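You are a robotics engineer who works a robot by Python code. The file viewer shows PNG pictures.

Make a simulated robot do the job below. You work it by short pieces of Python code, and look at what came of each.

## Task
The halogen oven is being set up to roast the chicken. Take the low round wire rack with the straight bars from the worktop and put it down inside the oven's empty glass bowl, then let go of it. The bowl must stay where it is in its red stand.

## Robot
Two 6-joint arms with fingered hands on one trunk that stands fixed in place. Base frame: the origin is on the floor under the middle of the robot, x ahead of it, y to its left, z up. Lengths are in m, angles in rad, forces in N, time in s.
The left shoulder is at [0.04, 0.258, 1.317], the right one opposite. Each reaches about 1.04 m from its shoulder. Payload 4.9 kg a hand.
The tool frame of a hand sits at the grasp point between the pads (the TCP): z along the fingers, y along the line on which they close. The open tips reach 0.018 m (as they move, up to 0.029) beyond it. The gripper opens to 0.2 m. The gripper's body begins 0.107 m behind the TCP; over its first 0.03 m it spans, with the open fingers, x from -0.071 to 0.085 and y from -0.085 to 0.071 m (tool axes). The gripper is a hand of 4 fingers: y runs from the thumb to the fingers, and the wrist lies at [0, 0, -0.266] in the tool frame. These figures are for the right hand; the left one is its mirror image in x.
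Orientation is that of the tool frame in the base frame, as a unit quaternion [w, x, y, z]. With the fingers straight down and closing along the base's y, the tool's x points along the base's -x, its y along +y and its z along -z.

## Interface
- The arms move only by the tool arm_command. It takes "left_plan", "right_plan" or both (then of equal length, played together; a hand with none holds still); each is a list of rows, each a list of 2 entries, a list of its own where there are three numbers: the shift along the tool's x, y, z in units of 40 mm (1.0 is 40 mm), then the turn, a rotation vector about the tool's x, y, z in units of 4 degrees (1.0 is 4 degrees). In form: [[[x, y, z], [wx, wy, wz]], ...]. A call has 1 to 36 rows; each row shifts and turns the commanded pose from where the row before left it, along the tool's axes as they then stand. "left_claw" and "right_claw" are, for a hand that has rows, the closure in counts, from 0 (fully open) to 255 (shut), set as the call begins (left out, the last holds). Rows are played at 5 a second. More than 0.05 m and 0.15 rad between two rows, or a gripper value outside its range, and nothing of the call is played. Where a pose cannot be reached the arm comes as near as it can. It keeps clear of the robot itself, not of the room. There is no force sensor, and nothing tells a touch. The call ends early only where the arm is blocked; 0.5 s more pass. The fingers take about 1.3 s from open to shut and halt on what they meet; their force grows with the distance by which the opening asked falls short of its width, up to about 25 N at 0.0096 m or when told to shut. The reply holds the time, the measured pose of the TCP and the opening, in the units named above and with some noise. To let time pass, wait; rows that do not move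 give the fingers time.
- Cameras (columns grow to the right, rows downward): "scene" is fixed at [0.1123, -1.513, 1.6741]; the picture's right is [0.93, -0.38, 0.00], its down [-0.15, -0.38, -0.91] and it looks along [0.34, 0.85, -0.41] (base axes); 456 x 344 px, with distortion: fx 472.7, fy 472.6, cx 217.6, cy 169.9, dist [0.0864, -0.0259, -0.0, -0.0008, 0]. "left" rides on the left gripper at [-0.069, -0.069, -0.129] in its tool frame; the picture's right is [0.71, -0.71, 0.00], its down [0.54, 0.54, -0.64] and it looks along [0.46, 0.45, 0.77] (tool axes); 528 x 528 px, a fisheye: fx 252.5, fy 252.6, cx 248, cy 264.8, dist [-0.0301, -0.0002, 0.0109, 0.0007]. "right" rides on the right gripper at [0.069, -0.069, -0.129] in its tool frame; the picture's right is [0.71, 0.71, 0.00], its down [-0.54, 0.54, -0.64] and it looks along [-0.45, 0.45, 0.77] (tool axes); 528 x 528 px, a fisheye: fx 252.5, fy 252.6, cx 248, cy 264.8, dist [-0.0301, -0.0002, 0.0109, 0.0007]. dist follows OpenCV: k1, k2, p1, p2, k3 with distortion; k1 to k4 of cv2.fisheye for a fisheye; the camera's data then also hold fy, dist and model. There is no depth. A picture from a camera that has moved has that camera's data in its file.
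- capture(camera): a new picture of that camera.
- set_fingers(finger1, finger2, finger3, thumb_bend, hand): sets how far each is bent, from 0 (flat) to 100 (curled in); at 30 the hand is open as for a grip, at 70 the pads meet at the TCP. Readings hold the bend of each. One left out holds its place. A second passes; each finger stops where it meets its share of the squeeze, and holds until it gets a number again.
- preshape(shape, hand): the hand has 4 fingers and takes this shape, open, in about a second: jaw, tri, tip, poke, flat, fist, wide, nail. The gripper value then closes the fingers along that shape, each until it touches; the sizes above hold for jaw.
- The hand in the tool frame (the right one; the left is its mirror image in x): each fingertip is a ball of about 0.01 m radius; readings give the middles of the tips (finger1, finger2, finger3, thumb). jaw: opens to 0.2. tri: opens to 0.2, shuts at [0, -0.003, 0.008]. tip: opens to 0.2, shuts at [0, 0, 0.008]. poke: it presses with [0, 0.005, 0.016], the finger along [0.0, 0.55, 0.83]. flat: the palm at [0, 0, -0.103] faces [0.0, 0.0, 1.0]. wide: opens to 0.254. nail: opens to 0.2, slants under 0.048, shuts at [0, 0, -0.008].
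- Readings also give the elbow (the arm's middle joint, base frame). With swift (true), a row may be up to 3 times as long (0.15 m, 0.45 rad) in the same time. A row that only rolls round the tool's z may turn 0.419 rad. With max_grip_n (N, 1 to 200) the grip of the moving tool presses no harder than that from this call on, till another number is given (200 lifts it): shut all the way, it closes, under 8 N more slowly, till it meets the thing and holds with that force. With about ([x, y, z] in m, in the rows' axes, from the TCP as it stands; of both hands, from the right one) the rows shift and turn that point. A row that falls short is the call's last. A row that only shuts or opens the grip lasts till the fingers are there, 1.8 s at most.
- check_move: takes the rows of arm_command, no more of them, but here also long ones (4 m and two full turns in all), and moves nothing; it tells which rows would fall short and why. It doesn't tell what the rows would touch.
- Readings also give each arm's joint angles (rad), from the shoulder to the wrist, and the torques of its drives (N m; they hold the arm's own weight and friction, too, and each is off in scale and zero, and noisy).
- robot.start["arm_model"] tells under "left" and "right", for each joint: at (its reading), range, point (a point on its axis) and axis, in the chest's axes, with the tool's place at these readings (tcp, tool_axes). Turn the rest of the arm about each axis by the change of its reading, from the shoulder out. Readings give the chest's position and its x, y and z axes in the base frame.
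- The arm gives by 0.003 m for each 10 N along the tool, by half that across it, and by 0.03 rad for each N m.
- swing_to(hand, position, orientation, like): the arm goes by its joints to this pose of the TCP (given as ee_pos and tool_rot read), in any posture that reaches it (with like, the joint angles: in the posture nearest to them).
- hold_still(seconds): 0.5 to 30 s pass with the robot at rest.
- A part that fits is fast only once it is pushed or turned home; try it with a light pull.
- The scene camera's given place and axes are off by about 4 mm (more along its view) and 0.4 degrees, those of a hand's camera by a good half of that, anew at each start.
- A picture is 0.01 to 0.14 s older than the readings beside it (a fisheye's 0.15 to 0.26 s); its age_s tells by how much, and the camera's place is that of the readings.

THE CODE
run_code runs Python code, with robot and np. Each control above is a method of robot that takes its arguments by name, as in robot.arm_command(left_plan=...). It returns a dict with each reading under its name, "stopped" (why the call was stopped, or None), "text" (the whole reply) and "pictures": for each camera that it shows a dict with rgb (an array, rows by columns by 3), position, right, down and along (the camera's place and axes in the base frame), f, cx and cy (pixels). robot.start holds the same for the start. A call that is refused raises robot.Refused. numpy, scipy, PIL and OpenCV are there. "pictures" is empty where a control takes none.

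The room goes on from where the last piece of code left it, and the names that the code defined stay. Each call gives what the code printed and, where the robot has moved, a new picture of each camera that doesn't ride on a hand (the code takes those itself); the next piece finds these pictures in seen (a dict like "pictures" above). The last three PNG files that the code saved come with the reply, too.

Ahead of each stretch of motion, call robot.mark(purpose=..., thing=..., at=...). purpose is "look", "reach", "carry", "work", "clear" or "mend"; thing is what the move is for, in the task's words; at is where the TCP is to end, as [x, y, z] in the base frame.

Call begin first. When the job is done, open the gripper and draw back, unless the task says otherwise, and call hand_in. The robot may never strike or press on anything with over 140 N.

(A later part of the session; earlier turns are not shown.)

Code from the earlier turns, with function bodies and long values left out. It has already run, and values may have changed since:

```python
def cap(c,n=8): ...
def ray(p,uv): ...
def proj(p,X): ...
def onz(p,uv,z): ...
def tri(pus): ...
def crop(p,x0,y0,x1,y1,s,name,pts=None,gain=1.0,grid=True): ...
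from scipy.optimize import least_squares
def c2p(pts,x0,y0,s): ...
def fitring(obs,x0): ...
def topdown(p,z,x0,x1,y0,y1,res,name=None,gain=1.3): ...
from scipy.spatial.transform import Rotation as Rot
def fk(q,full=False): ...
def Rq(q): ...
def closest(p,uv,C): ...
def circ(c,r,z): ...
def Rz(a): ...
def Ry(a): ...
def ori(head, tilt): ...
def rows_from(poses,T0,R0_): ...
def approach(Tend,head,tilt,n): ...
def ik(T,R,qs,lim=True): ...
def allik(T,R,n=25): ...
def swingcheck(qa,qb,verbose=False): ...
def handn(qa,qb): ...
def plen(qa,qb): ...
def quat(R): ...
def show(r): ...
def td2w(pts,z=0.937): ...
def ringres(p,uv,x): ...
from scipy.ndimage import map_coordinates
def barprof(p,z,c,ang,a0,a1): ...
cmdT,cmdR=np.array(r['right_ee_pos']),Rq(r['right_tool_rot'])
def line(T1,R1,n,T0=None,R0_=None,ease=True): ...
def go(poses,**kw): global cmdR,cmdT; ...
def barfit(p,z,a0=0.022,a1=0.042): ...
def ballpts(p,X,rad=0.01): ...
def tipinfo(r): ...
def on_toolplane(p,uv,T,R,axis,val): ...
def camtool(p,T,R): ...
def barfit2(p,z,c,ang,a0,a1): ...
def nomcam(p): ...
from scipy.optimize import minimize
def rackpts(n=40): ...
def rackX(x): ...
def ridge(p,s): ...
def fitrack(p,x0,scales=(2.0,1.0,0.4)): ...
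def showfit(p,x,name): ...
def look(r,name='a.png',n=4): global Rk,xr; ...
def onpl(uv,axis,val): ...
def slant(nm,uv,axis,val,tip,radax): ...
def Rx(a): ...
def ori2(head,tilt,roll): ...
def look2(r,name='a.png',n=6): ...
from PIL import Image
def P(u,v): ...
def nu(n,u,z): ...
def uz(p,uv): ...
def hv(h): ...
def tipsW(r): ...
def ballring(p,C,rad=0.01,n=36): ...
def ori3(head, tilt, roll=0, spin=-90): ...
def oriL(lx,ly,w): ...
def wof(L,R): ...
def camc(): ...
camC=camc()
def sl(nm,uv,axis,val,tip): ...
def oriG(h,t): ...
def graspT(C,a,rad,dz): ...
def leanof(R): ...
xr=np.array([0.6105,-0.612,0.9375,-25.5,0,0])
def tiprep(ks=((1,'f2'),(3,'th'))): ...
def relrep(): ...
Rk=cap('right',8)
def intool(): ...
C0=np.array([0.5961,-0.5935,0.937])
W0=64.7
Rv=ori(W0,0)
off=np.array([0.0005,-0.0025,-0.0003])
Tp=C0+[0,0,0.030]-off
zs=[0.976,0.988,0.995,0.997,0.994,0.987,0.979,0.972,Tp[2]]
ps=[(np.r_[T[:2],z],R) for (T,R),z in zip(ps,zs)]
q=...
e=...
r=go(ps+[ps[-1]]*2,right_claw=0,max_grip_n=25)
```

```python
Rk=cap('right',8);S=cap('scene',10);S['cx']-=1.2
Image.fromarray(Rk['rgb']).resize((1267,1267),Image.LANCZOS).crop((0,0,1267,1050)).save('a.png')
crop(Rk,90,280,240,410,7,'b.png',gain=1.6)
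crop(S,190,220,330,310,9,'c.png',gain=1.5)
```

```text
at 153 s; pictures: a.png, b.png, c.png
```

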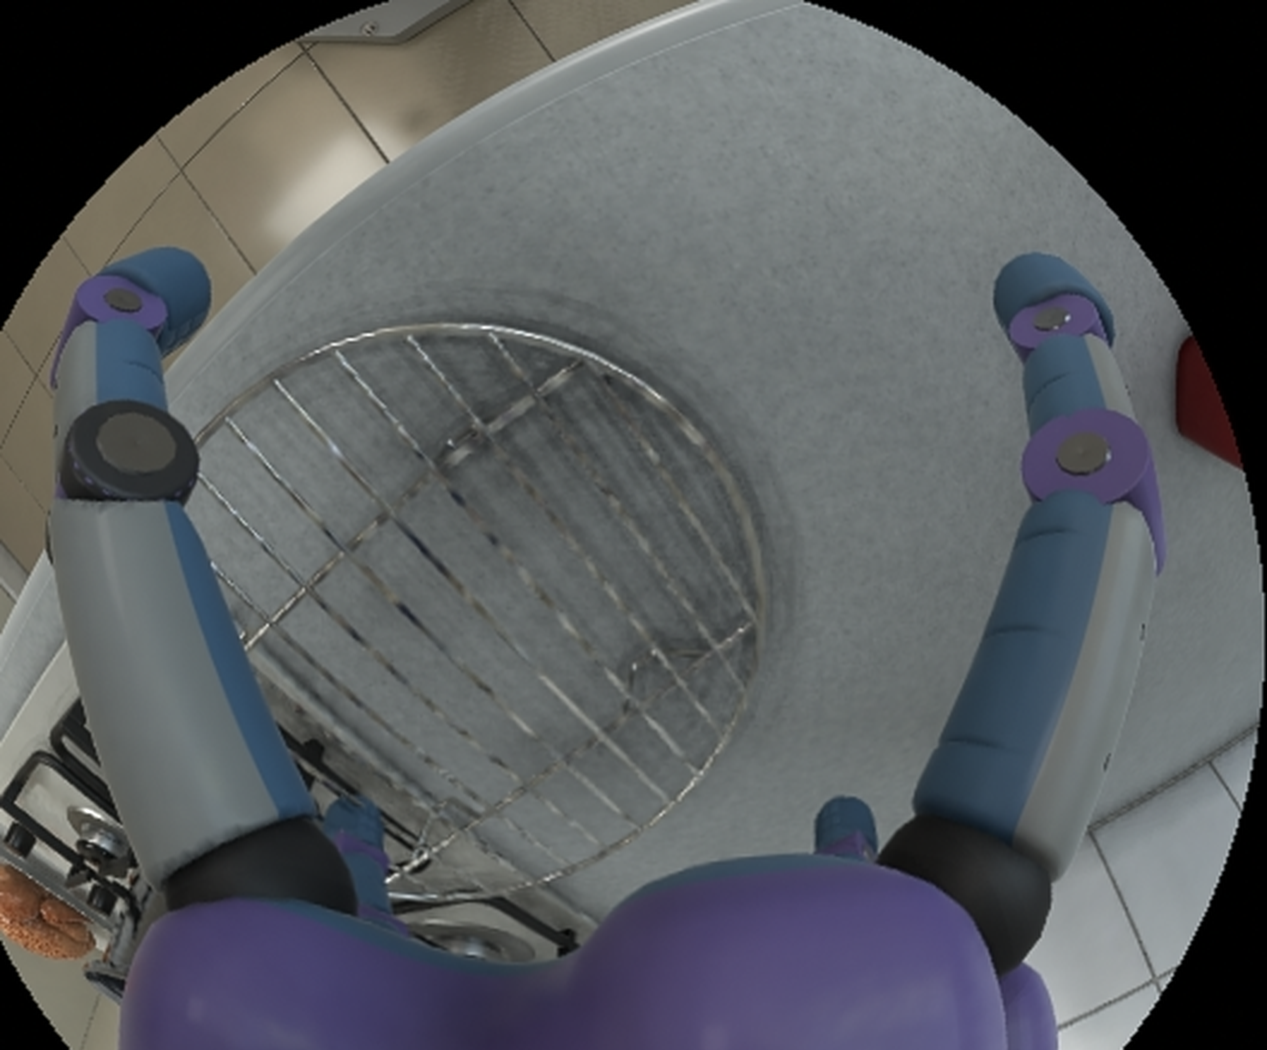

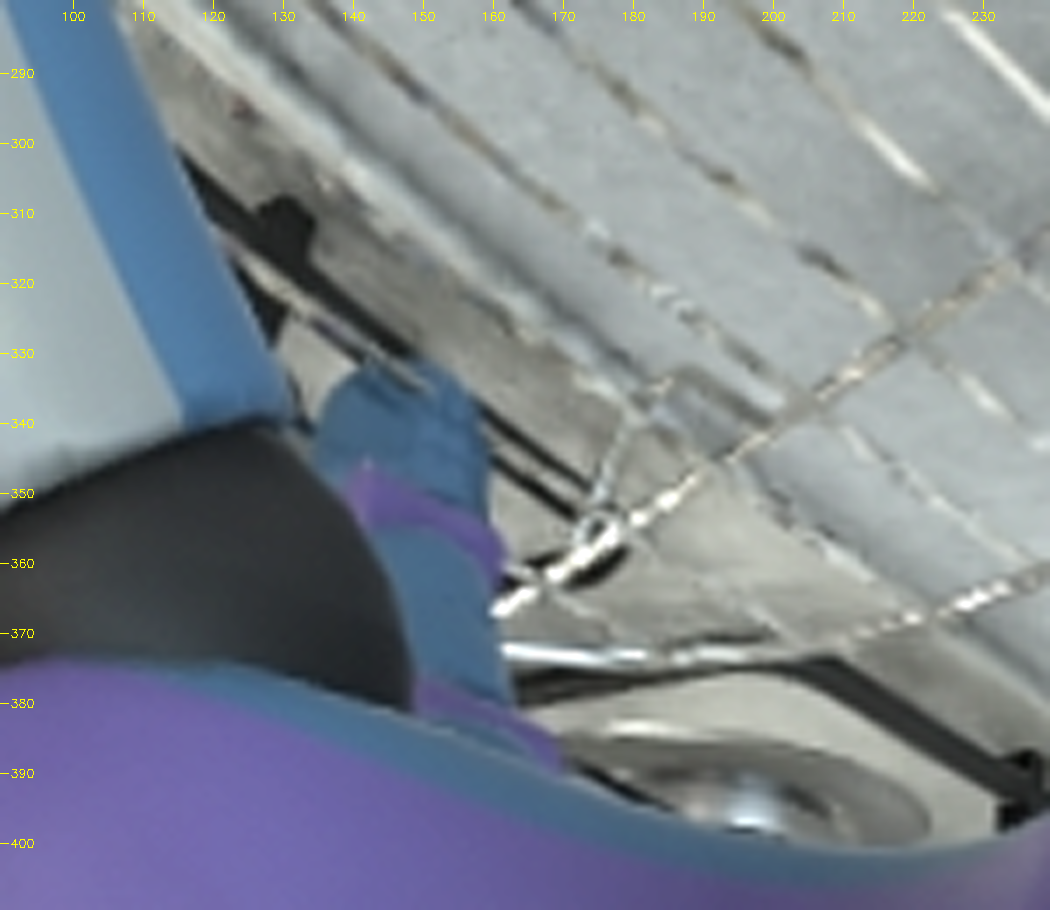

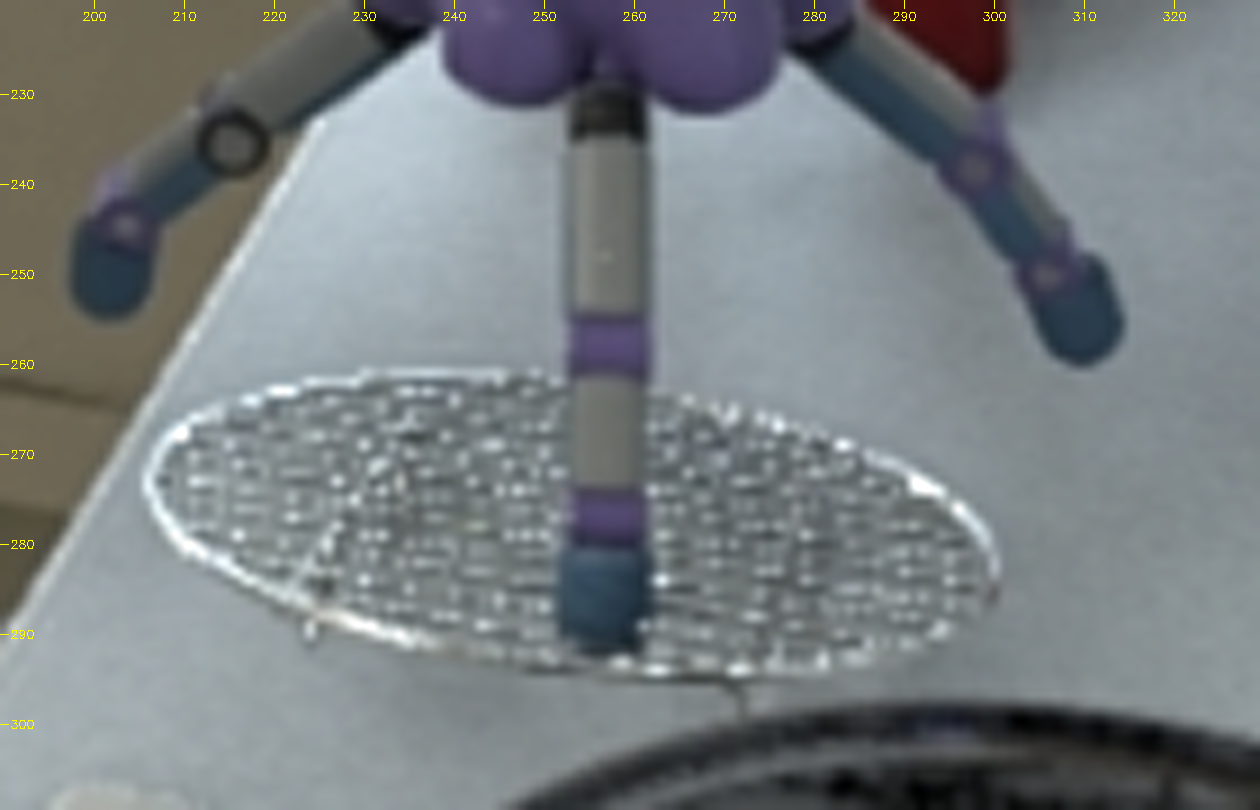

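```python
def fit6(p,x0,s):
    M=ridge(p,s);sc=np.array([.001,.001,.001,.5,.5,.5])
    def f(d):
        uv=proj(p,rackX(x0+d*sc));return -map_coordinates(M,[uv[:,1],uv[:,0]],order=1).mean()
    o=minimize(f,np.zeros(6),method='Nelder-Mead',options=dict(initial_simplex=np.vstack([np.zeros(6),3*np.eye(6)]),maxfev=600));return x0+o.x*sc,-o.fun
# hand-picked crossings: left cross bar with far bars, right cross bar with far bars
obs=[((-0.057,0.099),P(581,362)),((0.057,0.099),P(752,624)),((-0.057,0.027),P(388,516)),((-0.057,0.045),P(437,470)),((-0.057,0.009),P(345,555)),((-0.057,-0.009),P(306,588)),((0.057,0.081),P(713,650))]
ringpx=[P(440,326),P(276,378),P(650,385),P(760,560),P(700,775),P(550,878),P(420,899),P(200,440)]
def res(x):
    Rr=Rot.from_euler('ZYX',x[3:],degrees=True).as_matrix()
    e=[proj(Rk,x[:3]+Rr@np.r_[a,0])[0]-uv for a,uv in obs]
    t=np.linspace(0,2*np.pi,720);U=proj(Rk,x[:3]+np.c_[0.115*np.cos(t),0.115*np.sin(t),0*t]@Rr.T)
    return np.r_[np.ravel(e),[np.min(np.linalg.norm(U-uv,axis=1)) for uv in ringpx]]
o=least_squares(res,[0.57,-0.65,0.955,-30,0,-15],x_scale=[.001,.001,.001,.5,.5,.5],loss='soft_l1');print(o.x.round(4),np.abs(o.fun).max())
xr=o.x
if 'rel' in globals(): del rel
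look2(r,'a.png',8)
Ct,Rt=intool()
print('f3 in rack frame (corrected)',(Rt.T@(np.array(r['right_fingertips'][2])-Ct)).round(4))
crop(S,190,220,330,310,9,'c.png',[((255,0,0),proj(S,rackX(xr)[::3]))],gain=1.5)
```

```text
[  0.5641  -0.654    0.9544 -36.9545  -1.0028 -18.2874] 4.333839433302762
 rack [  0.5641  -0.6534   0.9527 -37.3028  -0.8379 -14.4863] score 4.15
 tips in rack frame f2 [0.1245 0.0865 0.0425] th [-0.1437  0.0297  0.0375] f1 [-0.0389  0.1888  0.074 ]
   f1 d [0.0908 0.1839 0.0238] radius 0.1927 above plane 0.074
   f2 d [ 1.56e-01 -1.00e-04  2.14e-02] radius 0.1516 above plane 0.0425
   f3 d [-0.0271 -0.0651  0.0213] radius 0.0736 above plane 0.0033
   th d [-0.0915  0.1176  0.0268] radius 0.1467 above plane 0.0375
   rack normal [0.14  0.208 0.968]
 in tool: centre [-0.0662 -0.0075  0.015 ] rel tilt 14.71 f2 [0.1286 0.0863 0.0441 0.1548] th [-0.1395  0.0292  0.0394  0.1425]
f3 in rack frame (corrected) [ 0.0225 -0.0718  0.0054]
at 153 s; pictures: a.png, c.png
```

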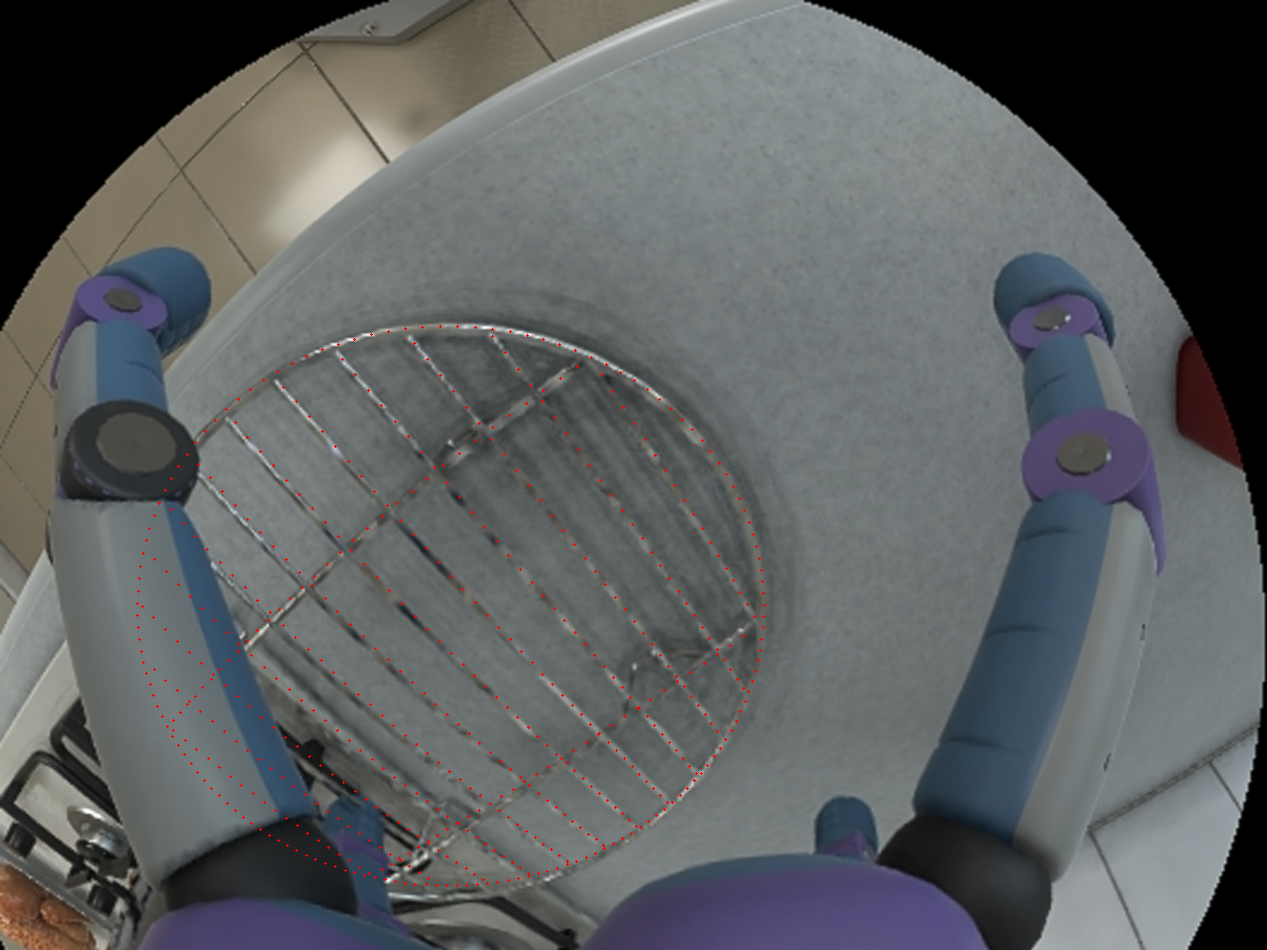

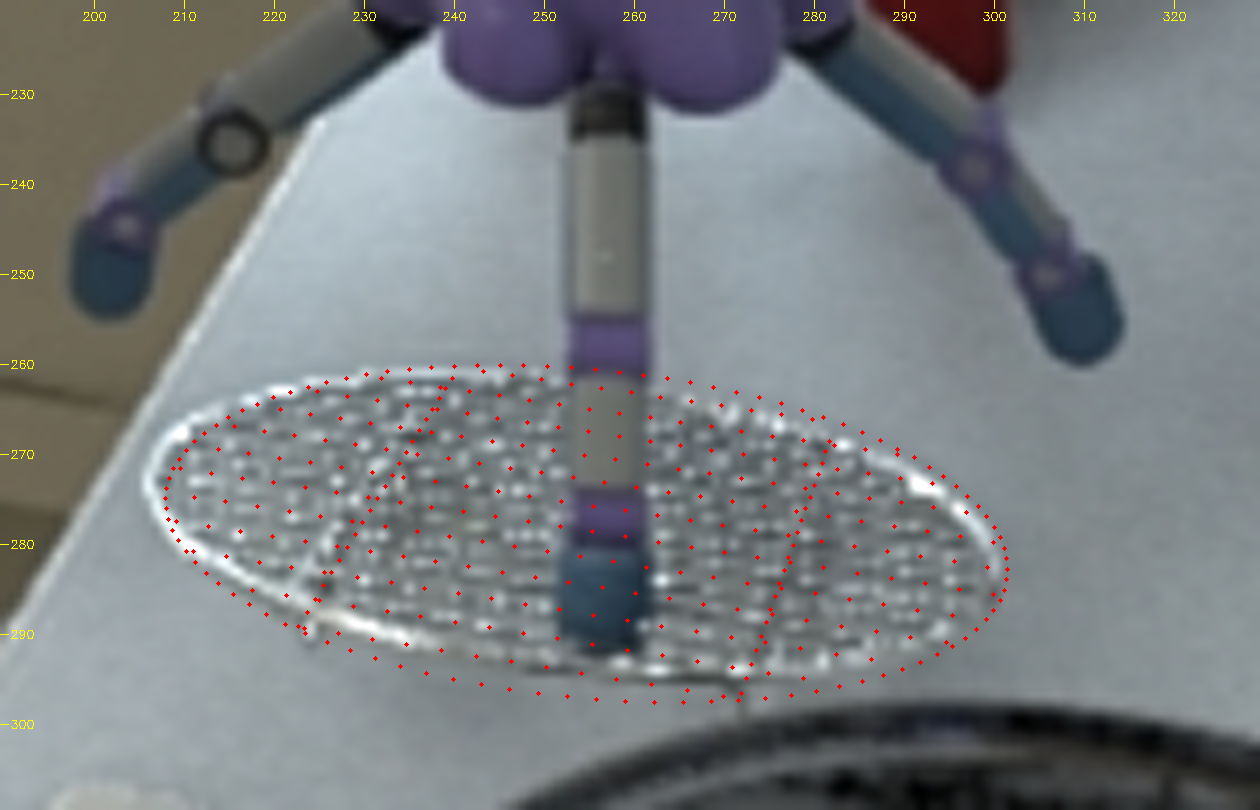

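```python
crop(Rk,80,125,330,385,5,'a.png',[((255,0,0),proj(Rk,rackX(o.x)[::4]))],gain=1.5)
crop(S,190,250,310,310,10,'c.png',[((255,0,0),proj(S,rackX(o.x)[-440:-130:3]))],gain=1.5)
xr=o.x.copy();Ct,Rt=intool();print('f3',(Rt.T@(np.array(r['right_fingertips'][2])-Ct)).round(4))
```

```text
in tool: centre [-0.0667 -0.0072  0.0133] rel tilt 18.48 f2 [0.1289 0.0834 0.0477 0.1535] th [-0.1395  0.0281  0.0404  0.1423]
f3 [ 0.0218 -0.0711 -0.001 ]
at 153 s; pictures: a.png, c.png
```

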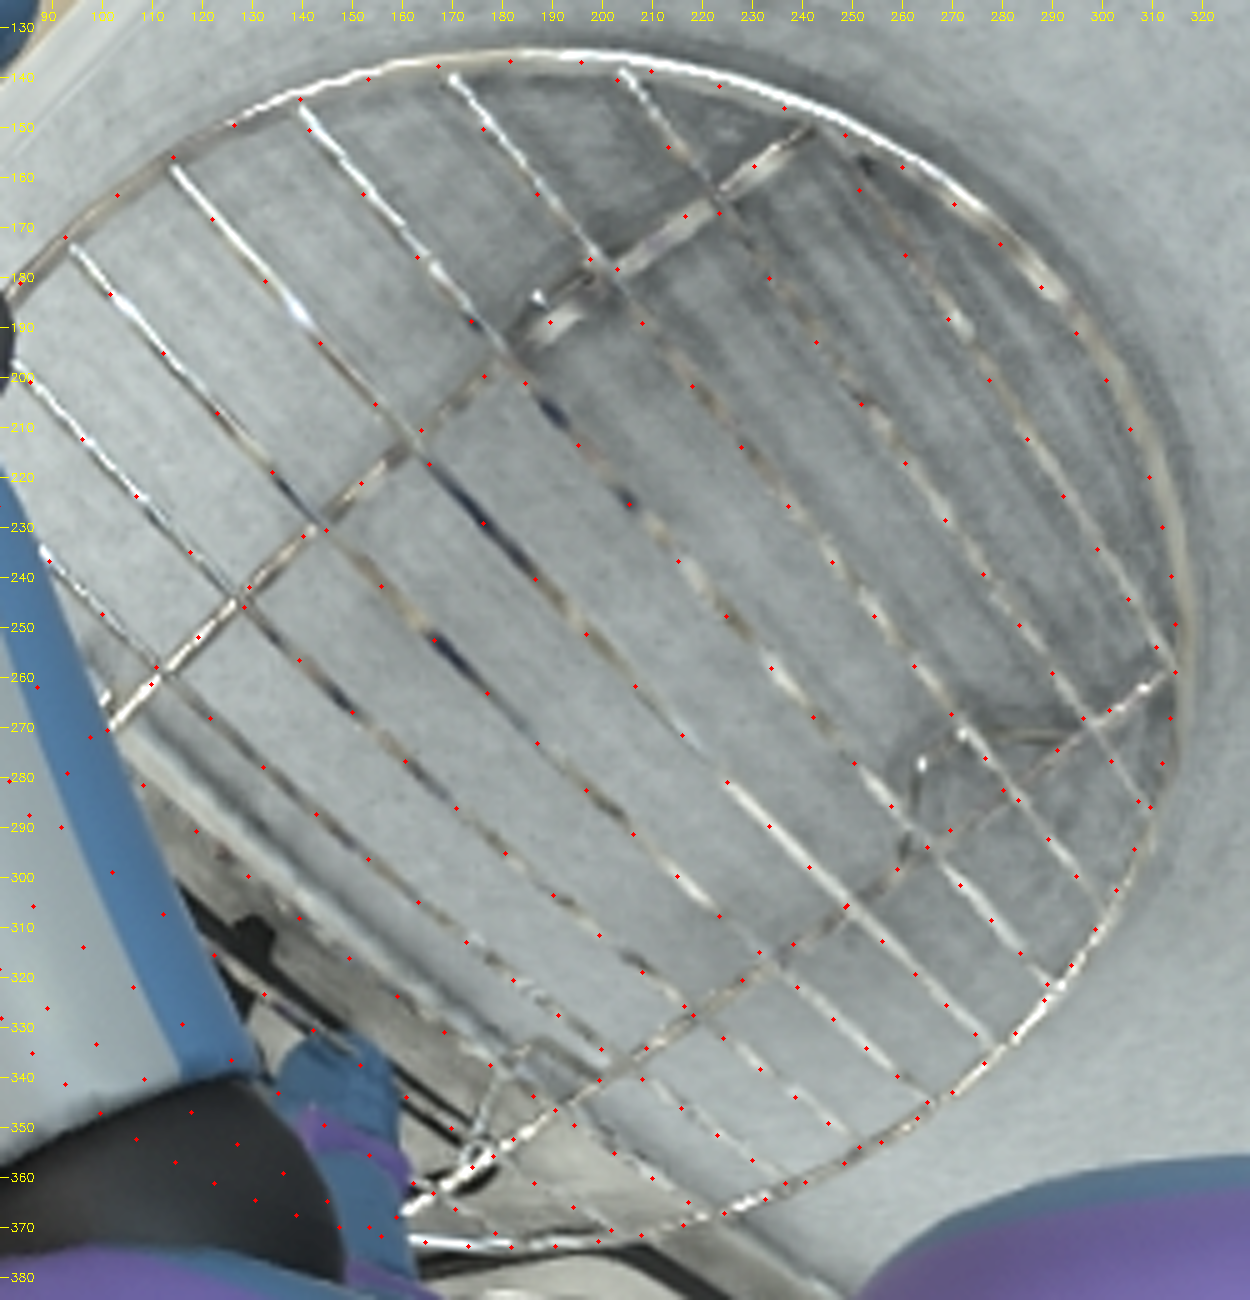

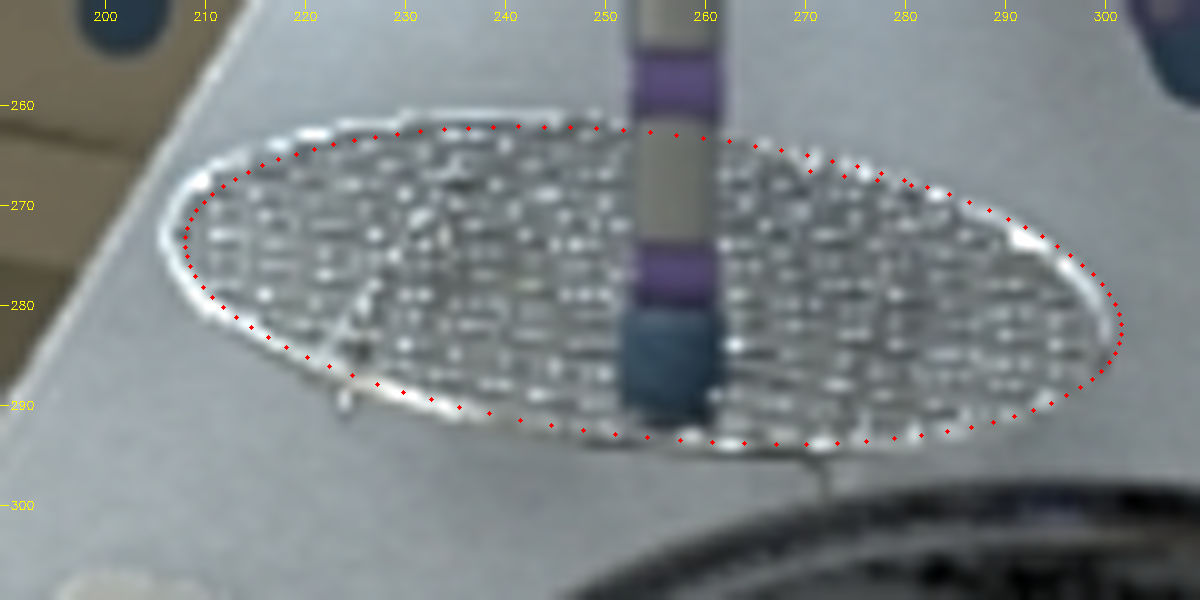

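```python
def fitfrom(x0):
    global xr,Rk
    Rk=cap('right',8)
    outs=[fitrack(Rk,np.array(x,float),scales=(1.5,0.8,0.4)) for x in x0]
    xr,s=max(outs,key=lambda o:o[1]);print(' rack',xr.round(4),'score',round(s,2),[round(o[1],2) for o in outs]);showfit(Rk,xr,'a.png')
    Ct,Rt=intool()
    for k,nm in enumerate(['f1','f2','f3','th']): print('   ',nm,(Rt.T@(np.array(r['right_fingertips'][k])-Ct)).round(4))
    return Ct,Rt
robot.mark(purpose="mend",thing="low round wire rack",at=[0.596,-0.5945,0.962])
r=go([(cmdT,cmdR)]*3,right_claw=55)
h=hv(64.7)
x0=[np.r_[o.x[:2]+d*h[:2],z,o.x[3],-1,t] for d,z,t in ((0.028,0.9465,-9.3),(0.022,0.9465,-9.3),(0,0.9544,-18.3),(0.02,0.9375,0))]
Ct,Rt=fitfrom(x0)
```

```text
t 155.3 stopped None pos [0.596, -0.5945, 0.9661] rot [-0.004, 0.846, 0.534, 0.003] gap 0.1993 wide bend [30.0, 30.0, 30.0, 30.0]
 tips [[0.1089, -0.0002, 0.008], [0.0002, 0.1093, 0.0069], [-0.1098, 0.0001, 0.0076], [-0.0001, -0.1083, 0.0083]]
 q [0.618, 0.714, 0.0, 1.285, 1.67, -2.58, 1.293] tau [24.57, 14.18, -0.19, 9.38, -0.1, -0.01, -0.11]
 err [ 0.0004 -0.0035 -0.0012] [ 0.57 -0.05 -0.18]
 rack [  0.5759  -0.6267   0.9477 -36.0918  -0.7428  -9.8935] score 4.51 [np.float64(4.51), np.float64(1.55), np.float64(1.01), np.float64(1.09)]
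 in tool: centre [-0.0369 -0.0081  0.02  ] rel tilt 10.18 f2 [0.1088 0.0553 0.0212 0.122 ] th [-0.105   0.015   0.0165  0.1061]
    f1 [-0.0189  0.1403  0.0377]
    f2 [0.1088 0.0553 0.0212]
    f3 [ 0.0218 -0.0712 -0.0006]
    th [-0.105   0.015   0.0165]
at 155 s; pictures: scene, a.png
```

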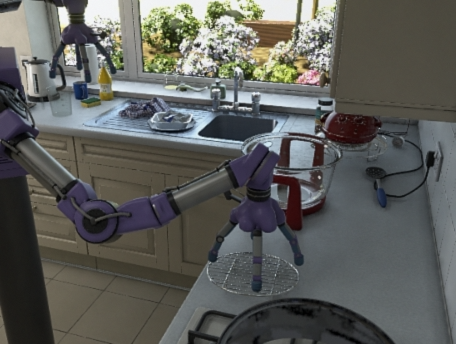

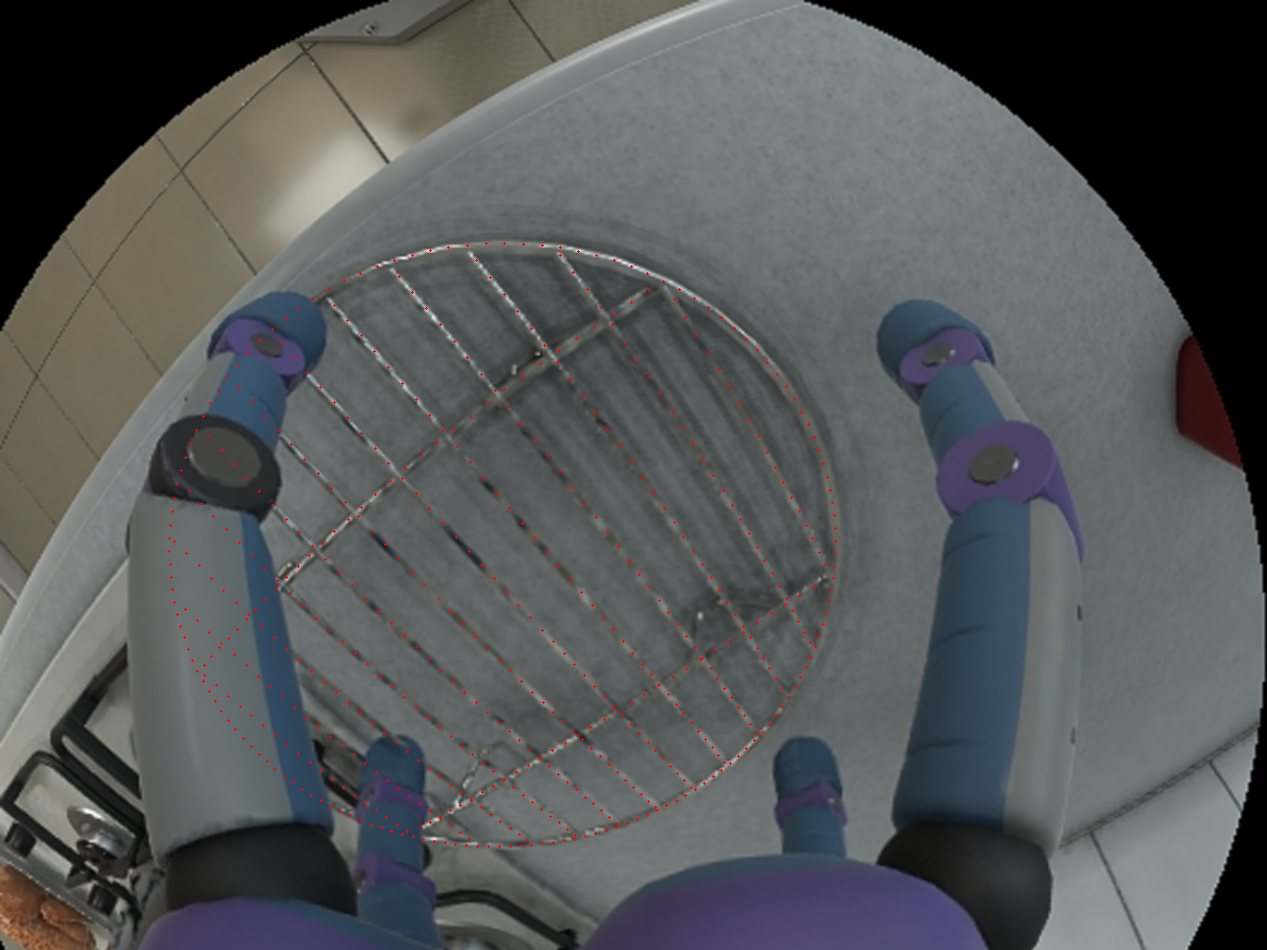

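```python
off=np.array([0.0004,-0.003,-0.001])
r=go(line(np.array([0.596,-0.5945,0.968])-off,ori(W0,10),3))
ps=line(np.array([0.596,-0.596,0.9635])-off,ori(W0,14),4)
r=go(ps+[ps[-1]]*2,right_claw=150)
f3w=tipsW(r)[2];print('f3 world',f3w.round(4))
x0=[]
for yaw in (-36,-33):
  for t in (0,-3,5):
    Rr=Rot.from_euler('ZYX',[yaw,-0.5,t],degrees=True).as_matrix();c_=f3w-Rr@np.array([0.0218,-0.0712,0.0])+[0.0017,-0.0014,0]
    if t==0:c_[2]=0.9377
    x0.append(np.r_[c_,yaw,-0.5,t])
x0.append(np.r_[0.5759,-0.6267,0.9377,-36,0,0]);x0.append(np.r_[0.585,-0.61,0.9377,-36,0,0])
Ct,Rt=fitfrom(x0)
```

```text
t 156.5 stopped None pos [0.5962, -0.5953, 0.9689] rot [-0.051, 0.842, 0.532, 0.075] gap 0.1994 wide bend [30.0, 30.0, 30.0, 30.0]
 tips [[0.1089, -0.0002, 0.008], [0.0002, 0.1093, 0.0069], [-0.1098, 0.0001, 0.0076], [-0.0001, -0.1083, 0.0083]]
 q [0.588, 0.799, 0.0, 1.246, 1.794, -2.41, 1.176] tau [23.51, 16.21, -0.1, 9.31, 0.37, 0.24, -0.07]
 err [ 0.0006 -0.0038 -0.0001] [ 0.51  0.14 -0.1 ]
t 158.2 stopped None pos [0.595, -0.5963, 0.9675] rot [-0.059, 0.841, 0.53, 0.094] gap 0.142 wide bend [48.0, 48.0, 28.0, 41.0]
 tips [[0.0647, -0.0003, 0.0092], [0.0007, 0.0639, 0.0077], [-0.1123, -0.001, 0.0067], [0.0004, -0.0776, 0.0077]]
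 q [0.572, 0.822, 0.0, 1.236, 1.813, -2.349, 1.131] tau [19.88, 14.54, 0.03, 7.34, 0.43, 0.34, -0.07]
 err [-0.0006 -0.0033  0.003 ] [-1.15  0.52 -0.26]
f3 world [ 0.5475 -0.6934  0.9362]
 rack [  0.5759  -0.6249   0.9422 -35.684   -0.9458   4.4897] score 5.19 [np.float64(5.19), np.float64(5.19), np.float64(5.19), np.float64(3.02), np.float64(1.75), np.float64(1.77), np.float64(5.19), np.float64(3.92)]
 in tool: centre [-0.0385 -0.0096  0.0175] rel tilt 8.54 f2 [0.0663 0.0496 0.0133 0.0828] th [-0.0729  0.0246  0.0175  0.0769]
    f1 [-0.0077  0.101   0.0233]
    f2 [0.0663 0.0496 0.0133]
    f3 [ 0.0215 -0.072  -0.0005]
    th [-0.0729  0.0246  0.0175]
at 158 s; pictures: scene, a.png
```

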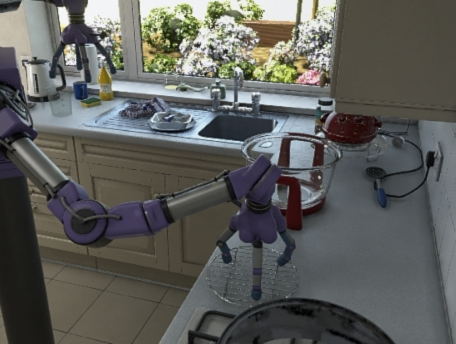

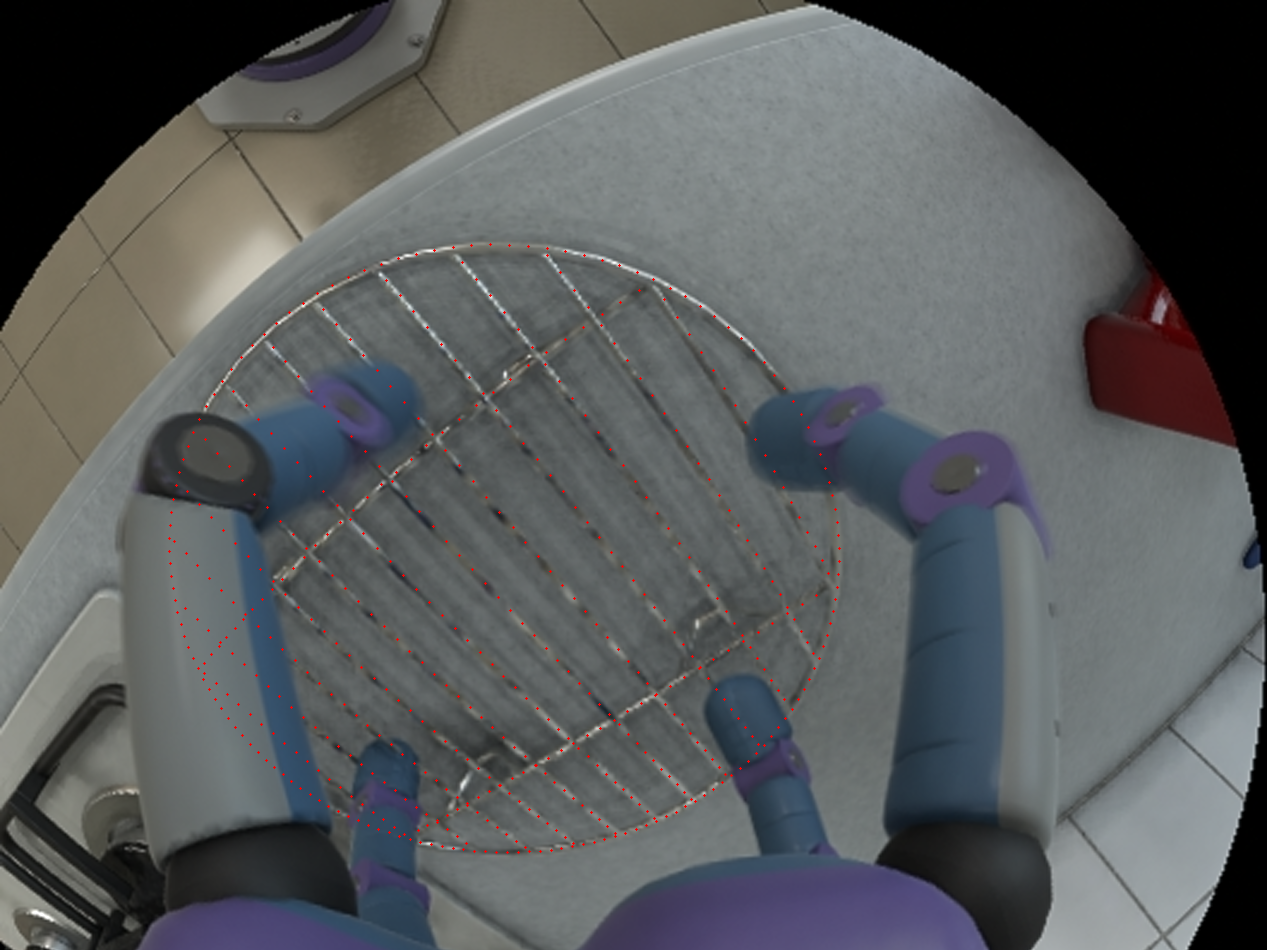

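```python
ps=line(np.array([0.596,-0.596,0.9645])-off,ori(W0,10),3)
r=go(ps+[ps[-1]]*5)
def guesses(yaws=(-36,-33),ts=(0,-3,4)):
    f3w=tipsW(r)[2];print('f3 world',f3w.round(4));x0=[]
    for yaw in yaws:
      for t in ts:
        Rr=Rot.from_euler('ZYX',[yaw,-0.5,t],degrees=True).as_matrix();c_=f3w-Rr@np.array([0.0218,-0.0712,0.0])+[0.0017,-0.0014,0]
        if t==0:c_[2]=0.9377
        x0.append(np.r_[c_,yaw,-0.5,t])
    return x0+[xr.copy(),np.r_[xr[:2],0.9377,xr[3],0,0]]
Ct,Rt=fitfrom(guesses())
```

```text
t 161.6 stopped None pos [0.5963, -0.5954, 0.9661] rot [-0.047, 0.842, 0.532, 0.077] gap 0.1043 wide bend [49.0, 49.0, 49.0, 49.0]
 tips [[0.0617, 0.0, 0.0078], [0.0003, 0.0621, 0.0084], [-0.0621, -0.0002, 0.0083], [0.0002, -0.0622, 0.0072]]
 q [0.576, 0.801, 0.0, 1.253, 1.777, -2.386, 1.161] tau [22.87, 16.76, -0.28, 9.2, 0.29, 0.19, -0.1]
 err [ 0.0007 -0.0024  0.0006] [ 0.25 -0.29 -0.14]
f3 world [ 0.5706 -0.6492  0.9468]
 rack [  0.5999  -0.5864   0.9409 -36.6653   1.8591   2.8174] score 2.34 [np.float64(2.34), np.float64(1.8), np.float64(1.57), np.float64(1.55), np.float64(1.76), np.float64(1.76), np.float64(1.02), np.float64(1.87)]
 in tool: centre [ 0.0063 -0.0046  0.0255] rel tilt 7.04 f2 [0.0666 0.0052 0.0177 0.0668] th [-0.0552 -0.0196  0.0161  0.0586]
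    f1 [-0.0065  0.0526  0.0244]
    f2 [0.0666 0.0052 0.0177]
    f3 [ 0.0179 -0.0678  0.0088]
    th [-0.0552 -0.0196  0.0161]
at 162 s; pictures: scene, a.png
```

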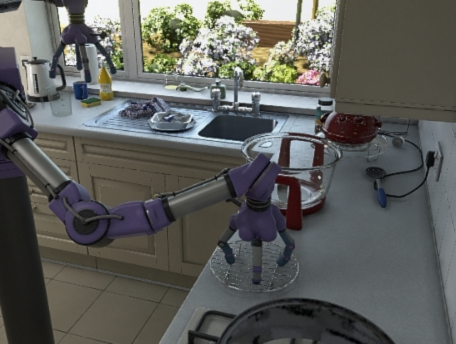

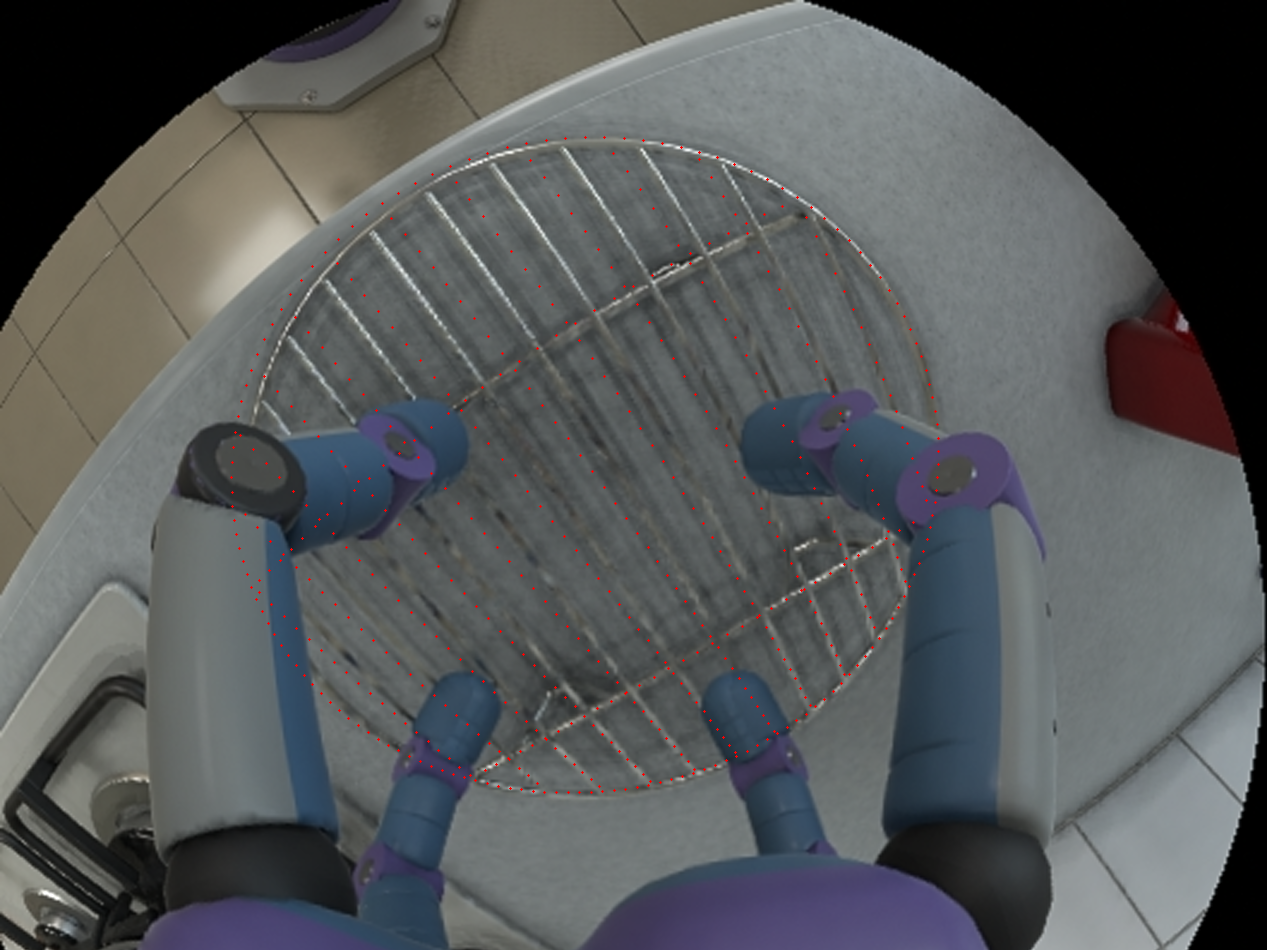

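```python
def fitpts(obs,ringpx,x0):
    def res(x):
        Rr=Rot.from_euler('ZYX',x[3:],degrees=True).as_matrix()
        e=[proj(Rk,x[:3]+Rr@np.r_[a,-0.001])[0]-uv for a,uv in obs]
        t=np.linspace(0,2*np.pi,1440);U=proj(Rk,x[:3]+np.c_[0.115*np.cos(t),0.115*np.sin(t),0*t]@Rr.T)
        return np.r_[np.ravel(e),[np.min(np.linalg.norm(U-uv,axis=1)) for uv in ringpx]]
    o=least_squares(res,x0,x_scale=[.001,.001,.001,.5,.5,.5],loss='soft_l1');print(o.x.round(4),np.abs(o.fun).max());return o.x
obs=[((-0.057,0.099),P(806,213)),((-0.057,0.081),P(758,233)),((-0.057,0.063),P(706,257)),((-0.057,0.045),P(653,286)),((-0.057,0.027),P(597,317)),((-0.057,0.009),P(541,351)),((-0.057,-0.009),P(485,388)),((0.057,0.099),P(889,538)),((0.057,0.081),P(849,561)),((0.057,0.063),P(808,585)),((0.057,0.045),P(765,610)),((0.057,-0.027),P(587,716)),((0.057,-0.081),P(475,776))]
x_=fitpts(obs[:-2],[P(600,141),P(430,192),P(290,335),P(900,310),P(590,794),P(845,680),P(750,175)],np.r_[0.599,-0.583,0.9377,-38,0,0])
Ct,Rt=fitfrom([x_])
crop(Rk,150,255,260,345,10,'b.png',gain=1.8)
```

```text
[  0.5994  -0.5846   0.9318 -44.0173  -3.734    1.8555] 10.947629304258555
 rack [  0.6036  -0.5827   0.9368 -39.7261  -0.6556  -0.0901] score 6.33 [np.float64(6.33)]
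 in tool: centre [ 0.0105 -0.0028  0.0304] rel tilt 10.42 f2 [0.0665 0.0026 0.0192 0.0666] th [-0.0538 -0.0285  0.0216  0.0609]
    f1 [-0.0085  0.0456  0.0315]
    f2 [0.0665 0.0026 0.0192]
    f3 [ 0.0213 -0.0724  0.0086]
    th [-0.0538 -0.0285  0.0216]
at 162 s; pictures: a.png, b.png
```

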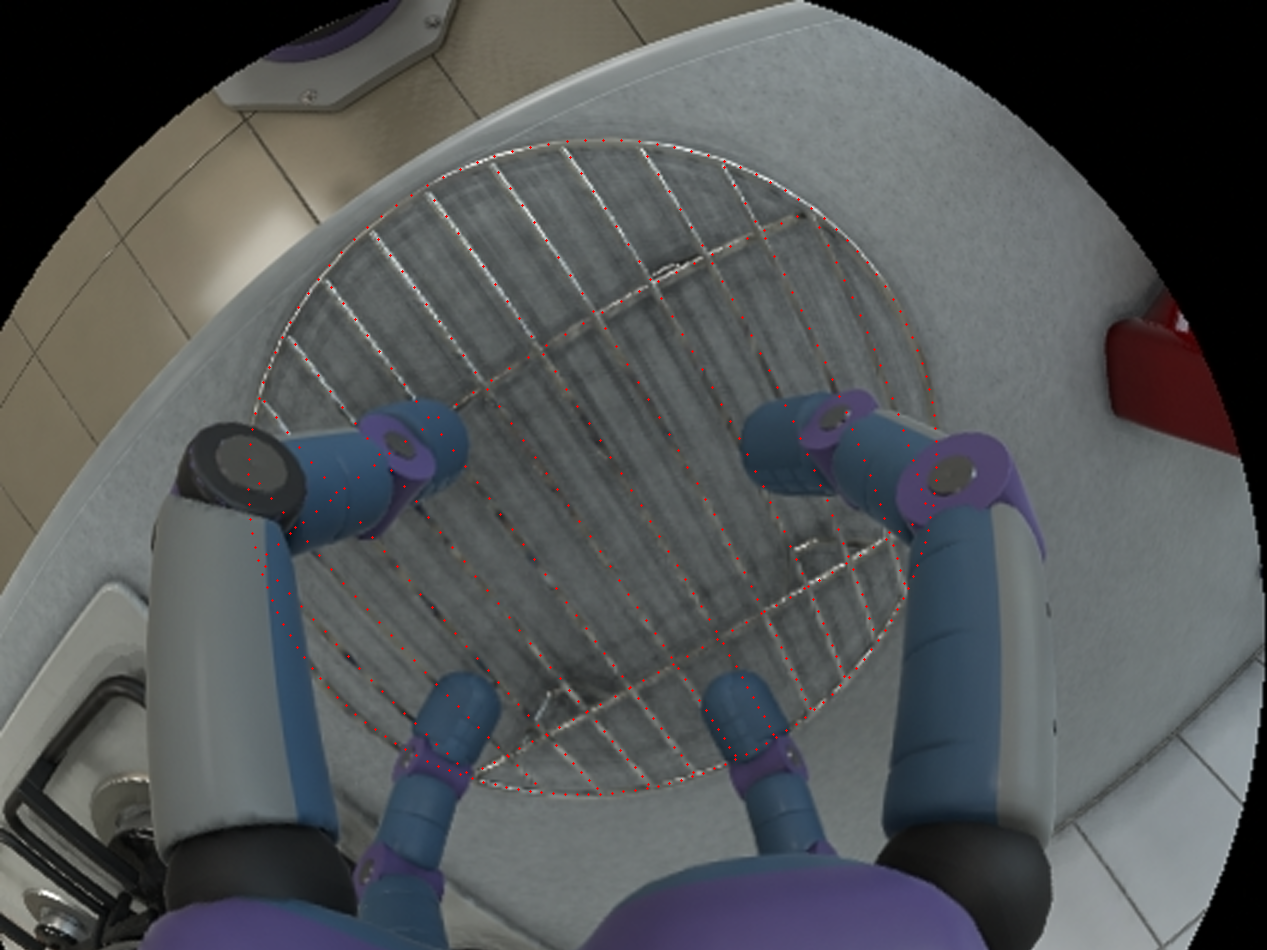

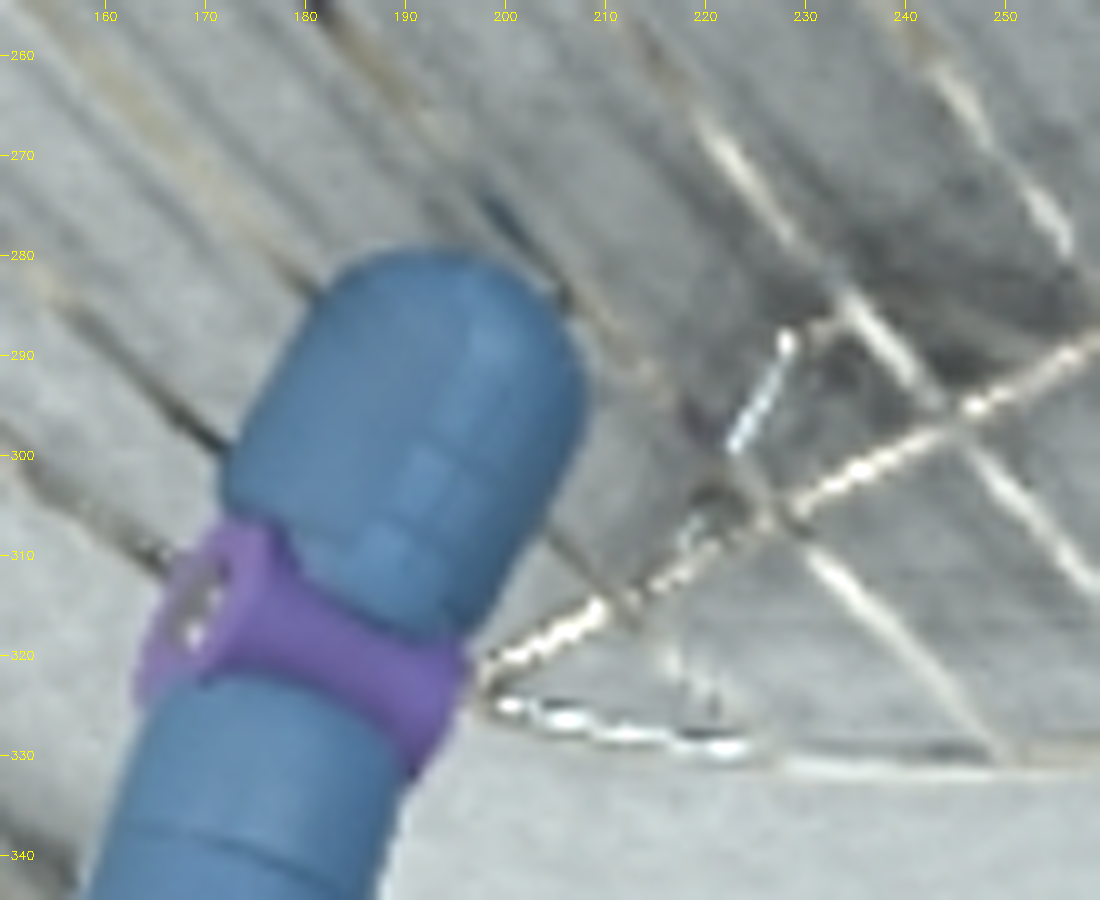

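```python
C0=np.array([0.6019,-0.5813,0.937]);W0=50.3;Rv=ori(W0,0)
robot.mark(purpose="mend",thing="low round wire rack",at=[0.602,-0.581,0.934])
off=np.array([0.0004,-0.003,-0.001])
Ta=cmdT+[0.001,0.002,0.016]
r=go(line(Ta,ori(61,6),3))
ps=line(C0+[0,0,0.026]-off,Rv,8)
zs=[0.981,0.980,0.979,0.977,0.975,0.971,0.967,ps[-1][0][2]]
ps=[(np.r_[T[:2],z],R) for (T,R),z in zip(ps,zs)]
r=go(ps+[ps[-1]]*2,right_claw=0)
Ct,Rt=fitfrom([np.r_[0.6036,-0.5827,0.937,-39.7,0,0]])
```

```text
t 162.6 stopped None pos [0.5973, -0.5942, 0.9822] rot [-0.027, 0.861, 0.505, 0.048] gap 0.1042 wide bend [49.0, 49.0, 49.0, 49.0]
 tips [[0.0617, 0.0, 0.0078], [0.0003, 0.0621, 0.0084], [-0.0621, -0.0002, 0.0083], [0.0002, -0.0622, 0.0072]]
 q [0.606, 0.777, 0.0, 1.29, 1.772, -2.501, 1.325] tau [24.1, 15.09, -0.17, 8.82, 0.28, 0.03, -0.06]
 err [ 0.0007 -0.0032  0.0007] [ 0.22 -0.25 -0.22]
t 164.7 stopped None pos [0.6016, -0.5799, 0.964] rot [-0.005, 0.906, 0.424, 0.0] gap 0.2536 wide bend [11.0, 11.0, 11.0, 0.0]
 tips [[0.138, -0.0001, -0.0093], [-0.0006, 0.1383, -0.0082], [-0.1383, 0.0005, -0.009], [-0.0008, -0.137, -0.0114]]
 q [0.623, 0.682, 0.0, 1.29, 1.658, -2.595, 1.567] tau [24.92, 13.82, -0.17, 10.07, 0.04, -0.09, -0.07]
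 err [ 0.0001 -0.0016 -0.    ] [ 0.52  0.24 -0.14]
 rack [  0.6031  -0.582    0.9382 -39.9385  -0.2832   0.1998] score 7.37 [np.float64(7.37)]
 in tool: centre [-0.0008 -0.001   0.0258] rel tilt 0.01 f2 [0.1397 0.0005 0.0321 0.1397] th [-0.1355 -0.0002  0.0391  0.1355]
    f1 [0.0011 0.1388 0.0351]
    f2 [0.1397 0.0005 0.0321]
    f3 [ 0.0022 -0.1375  0.0347]
    th [-0.1355 -0.0002  0.0391]
at 165 s; pictures: scene, a.png
```

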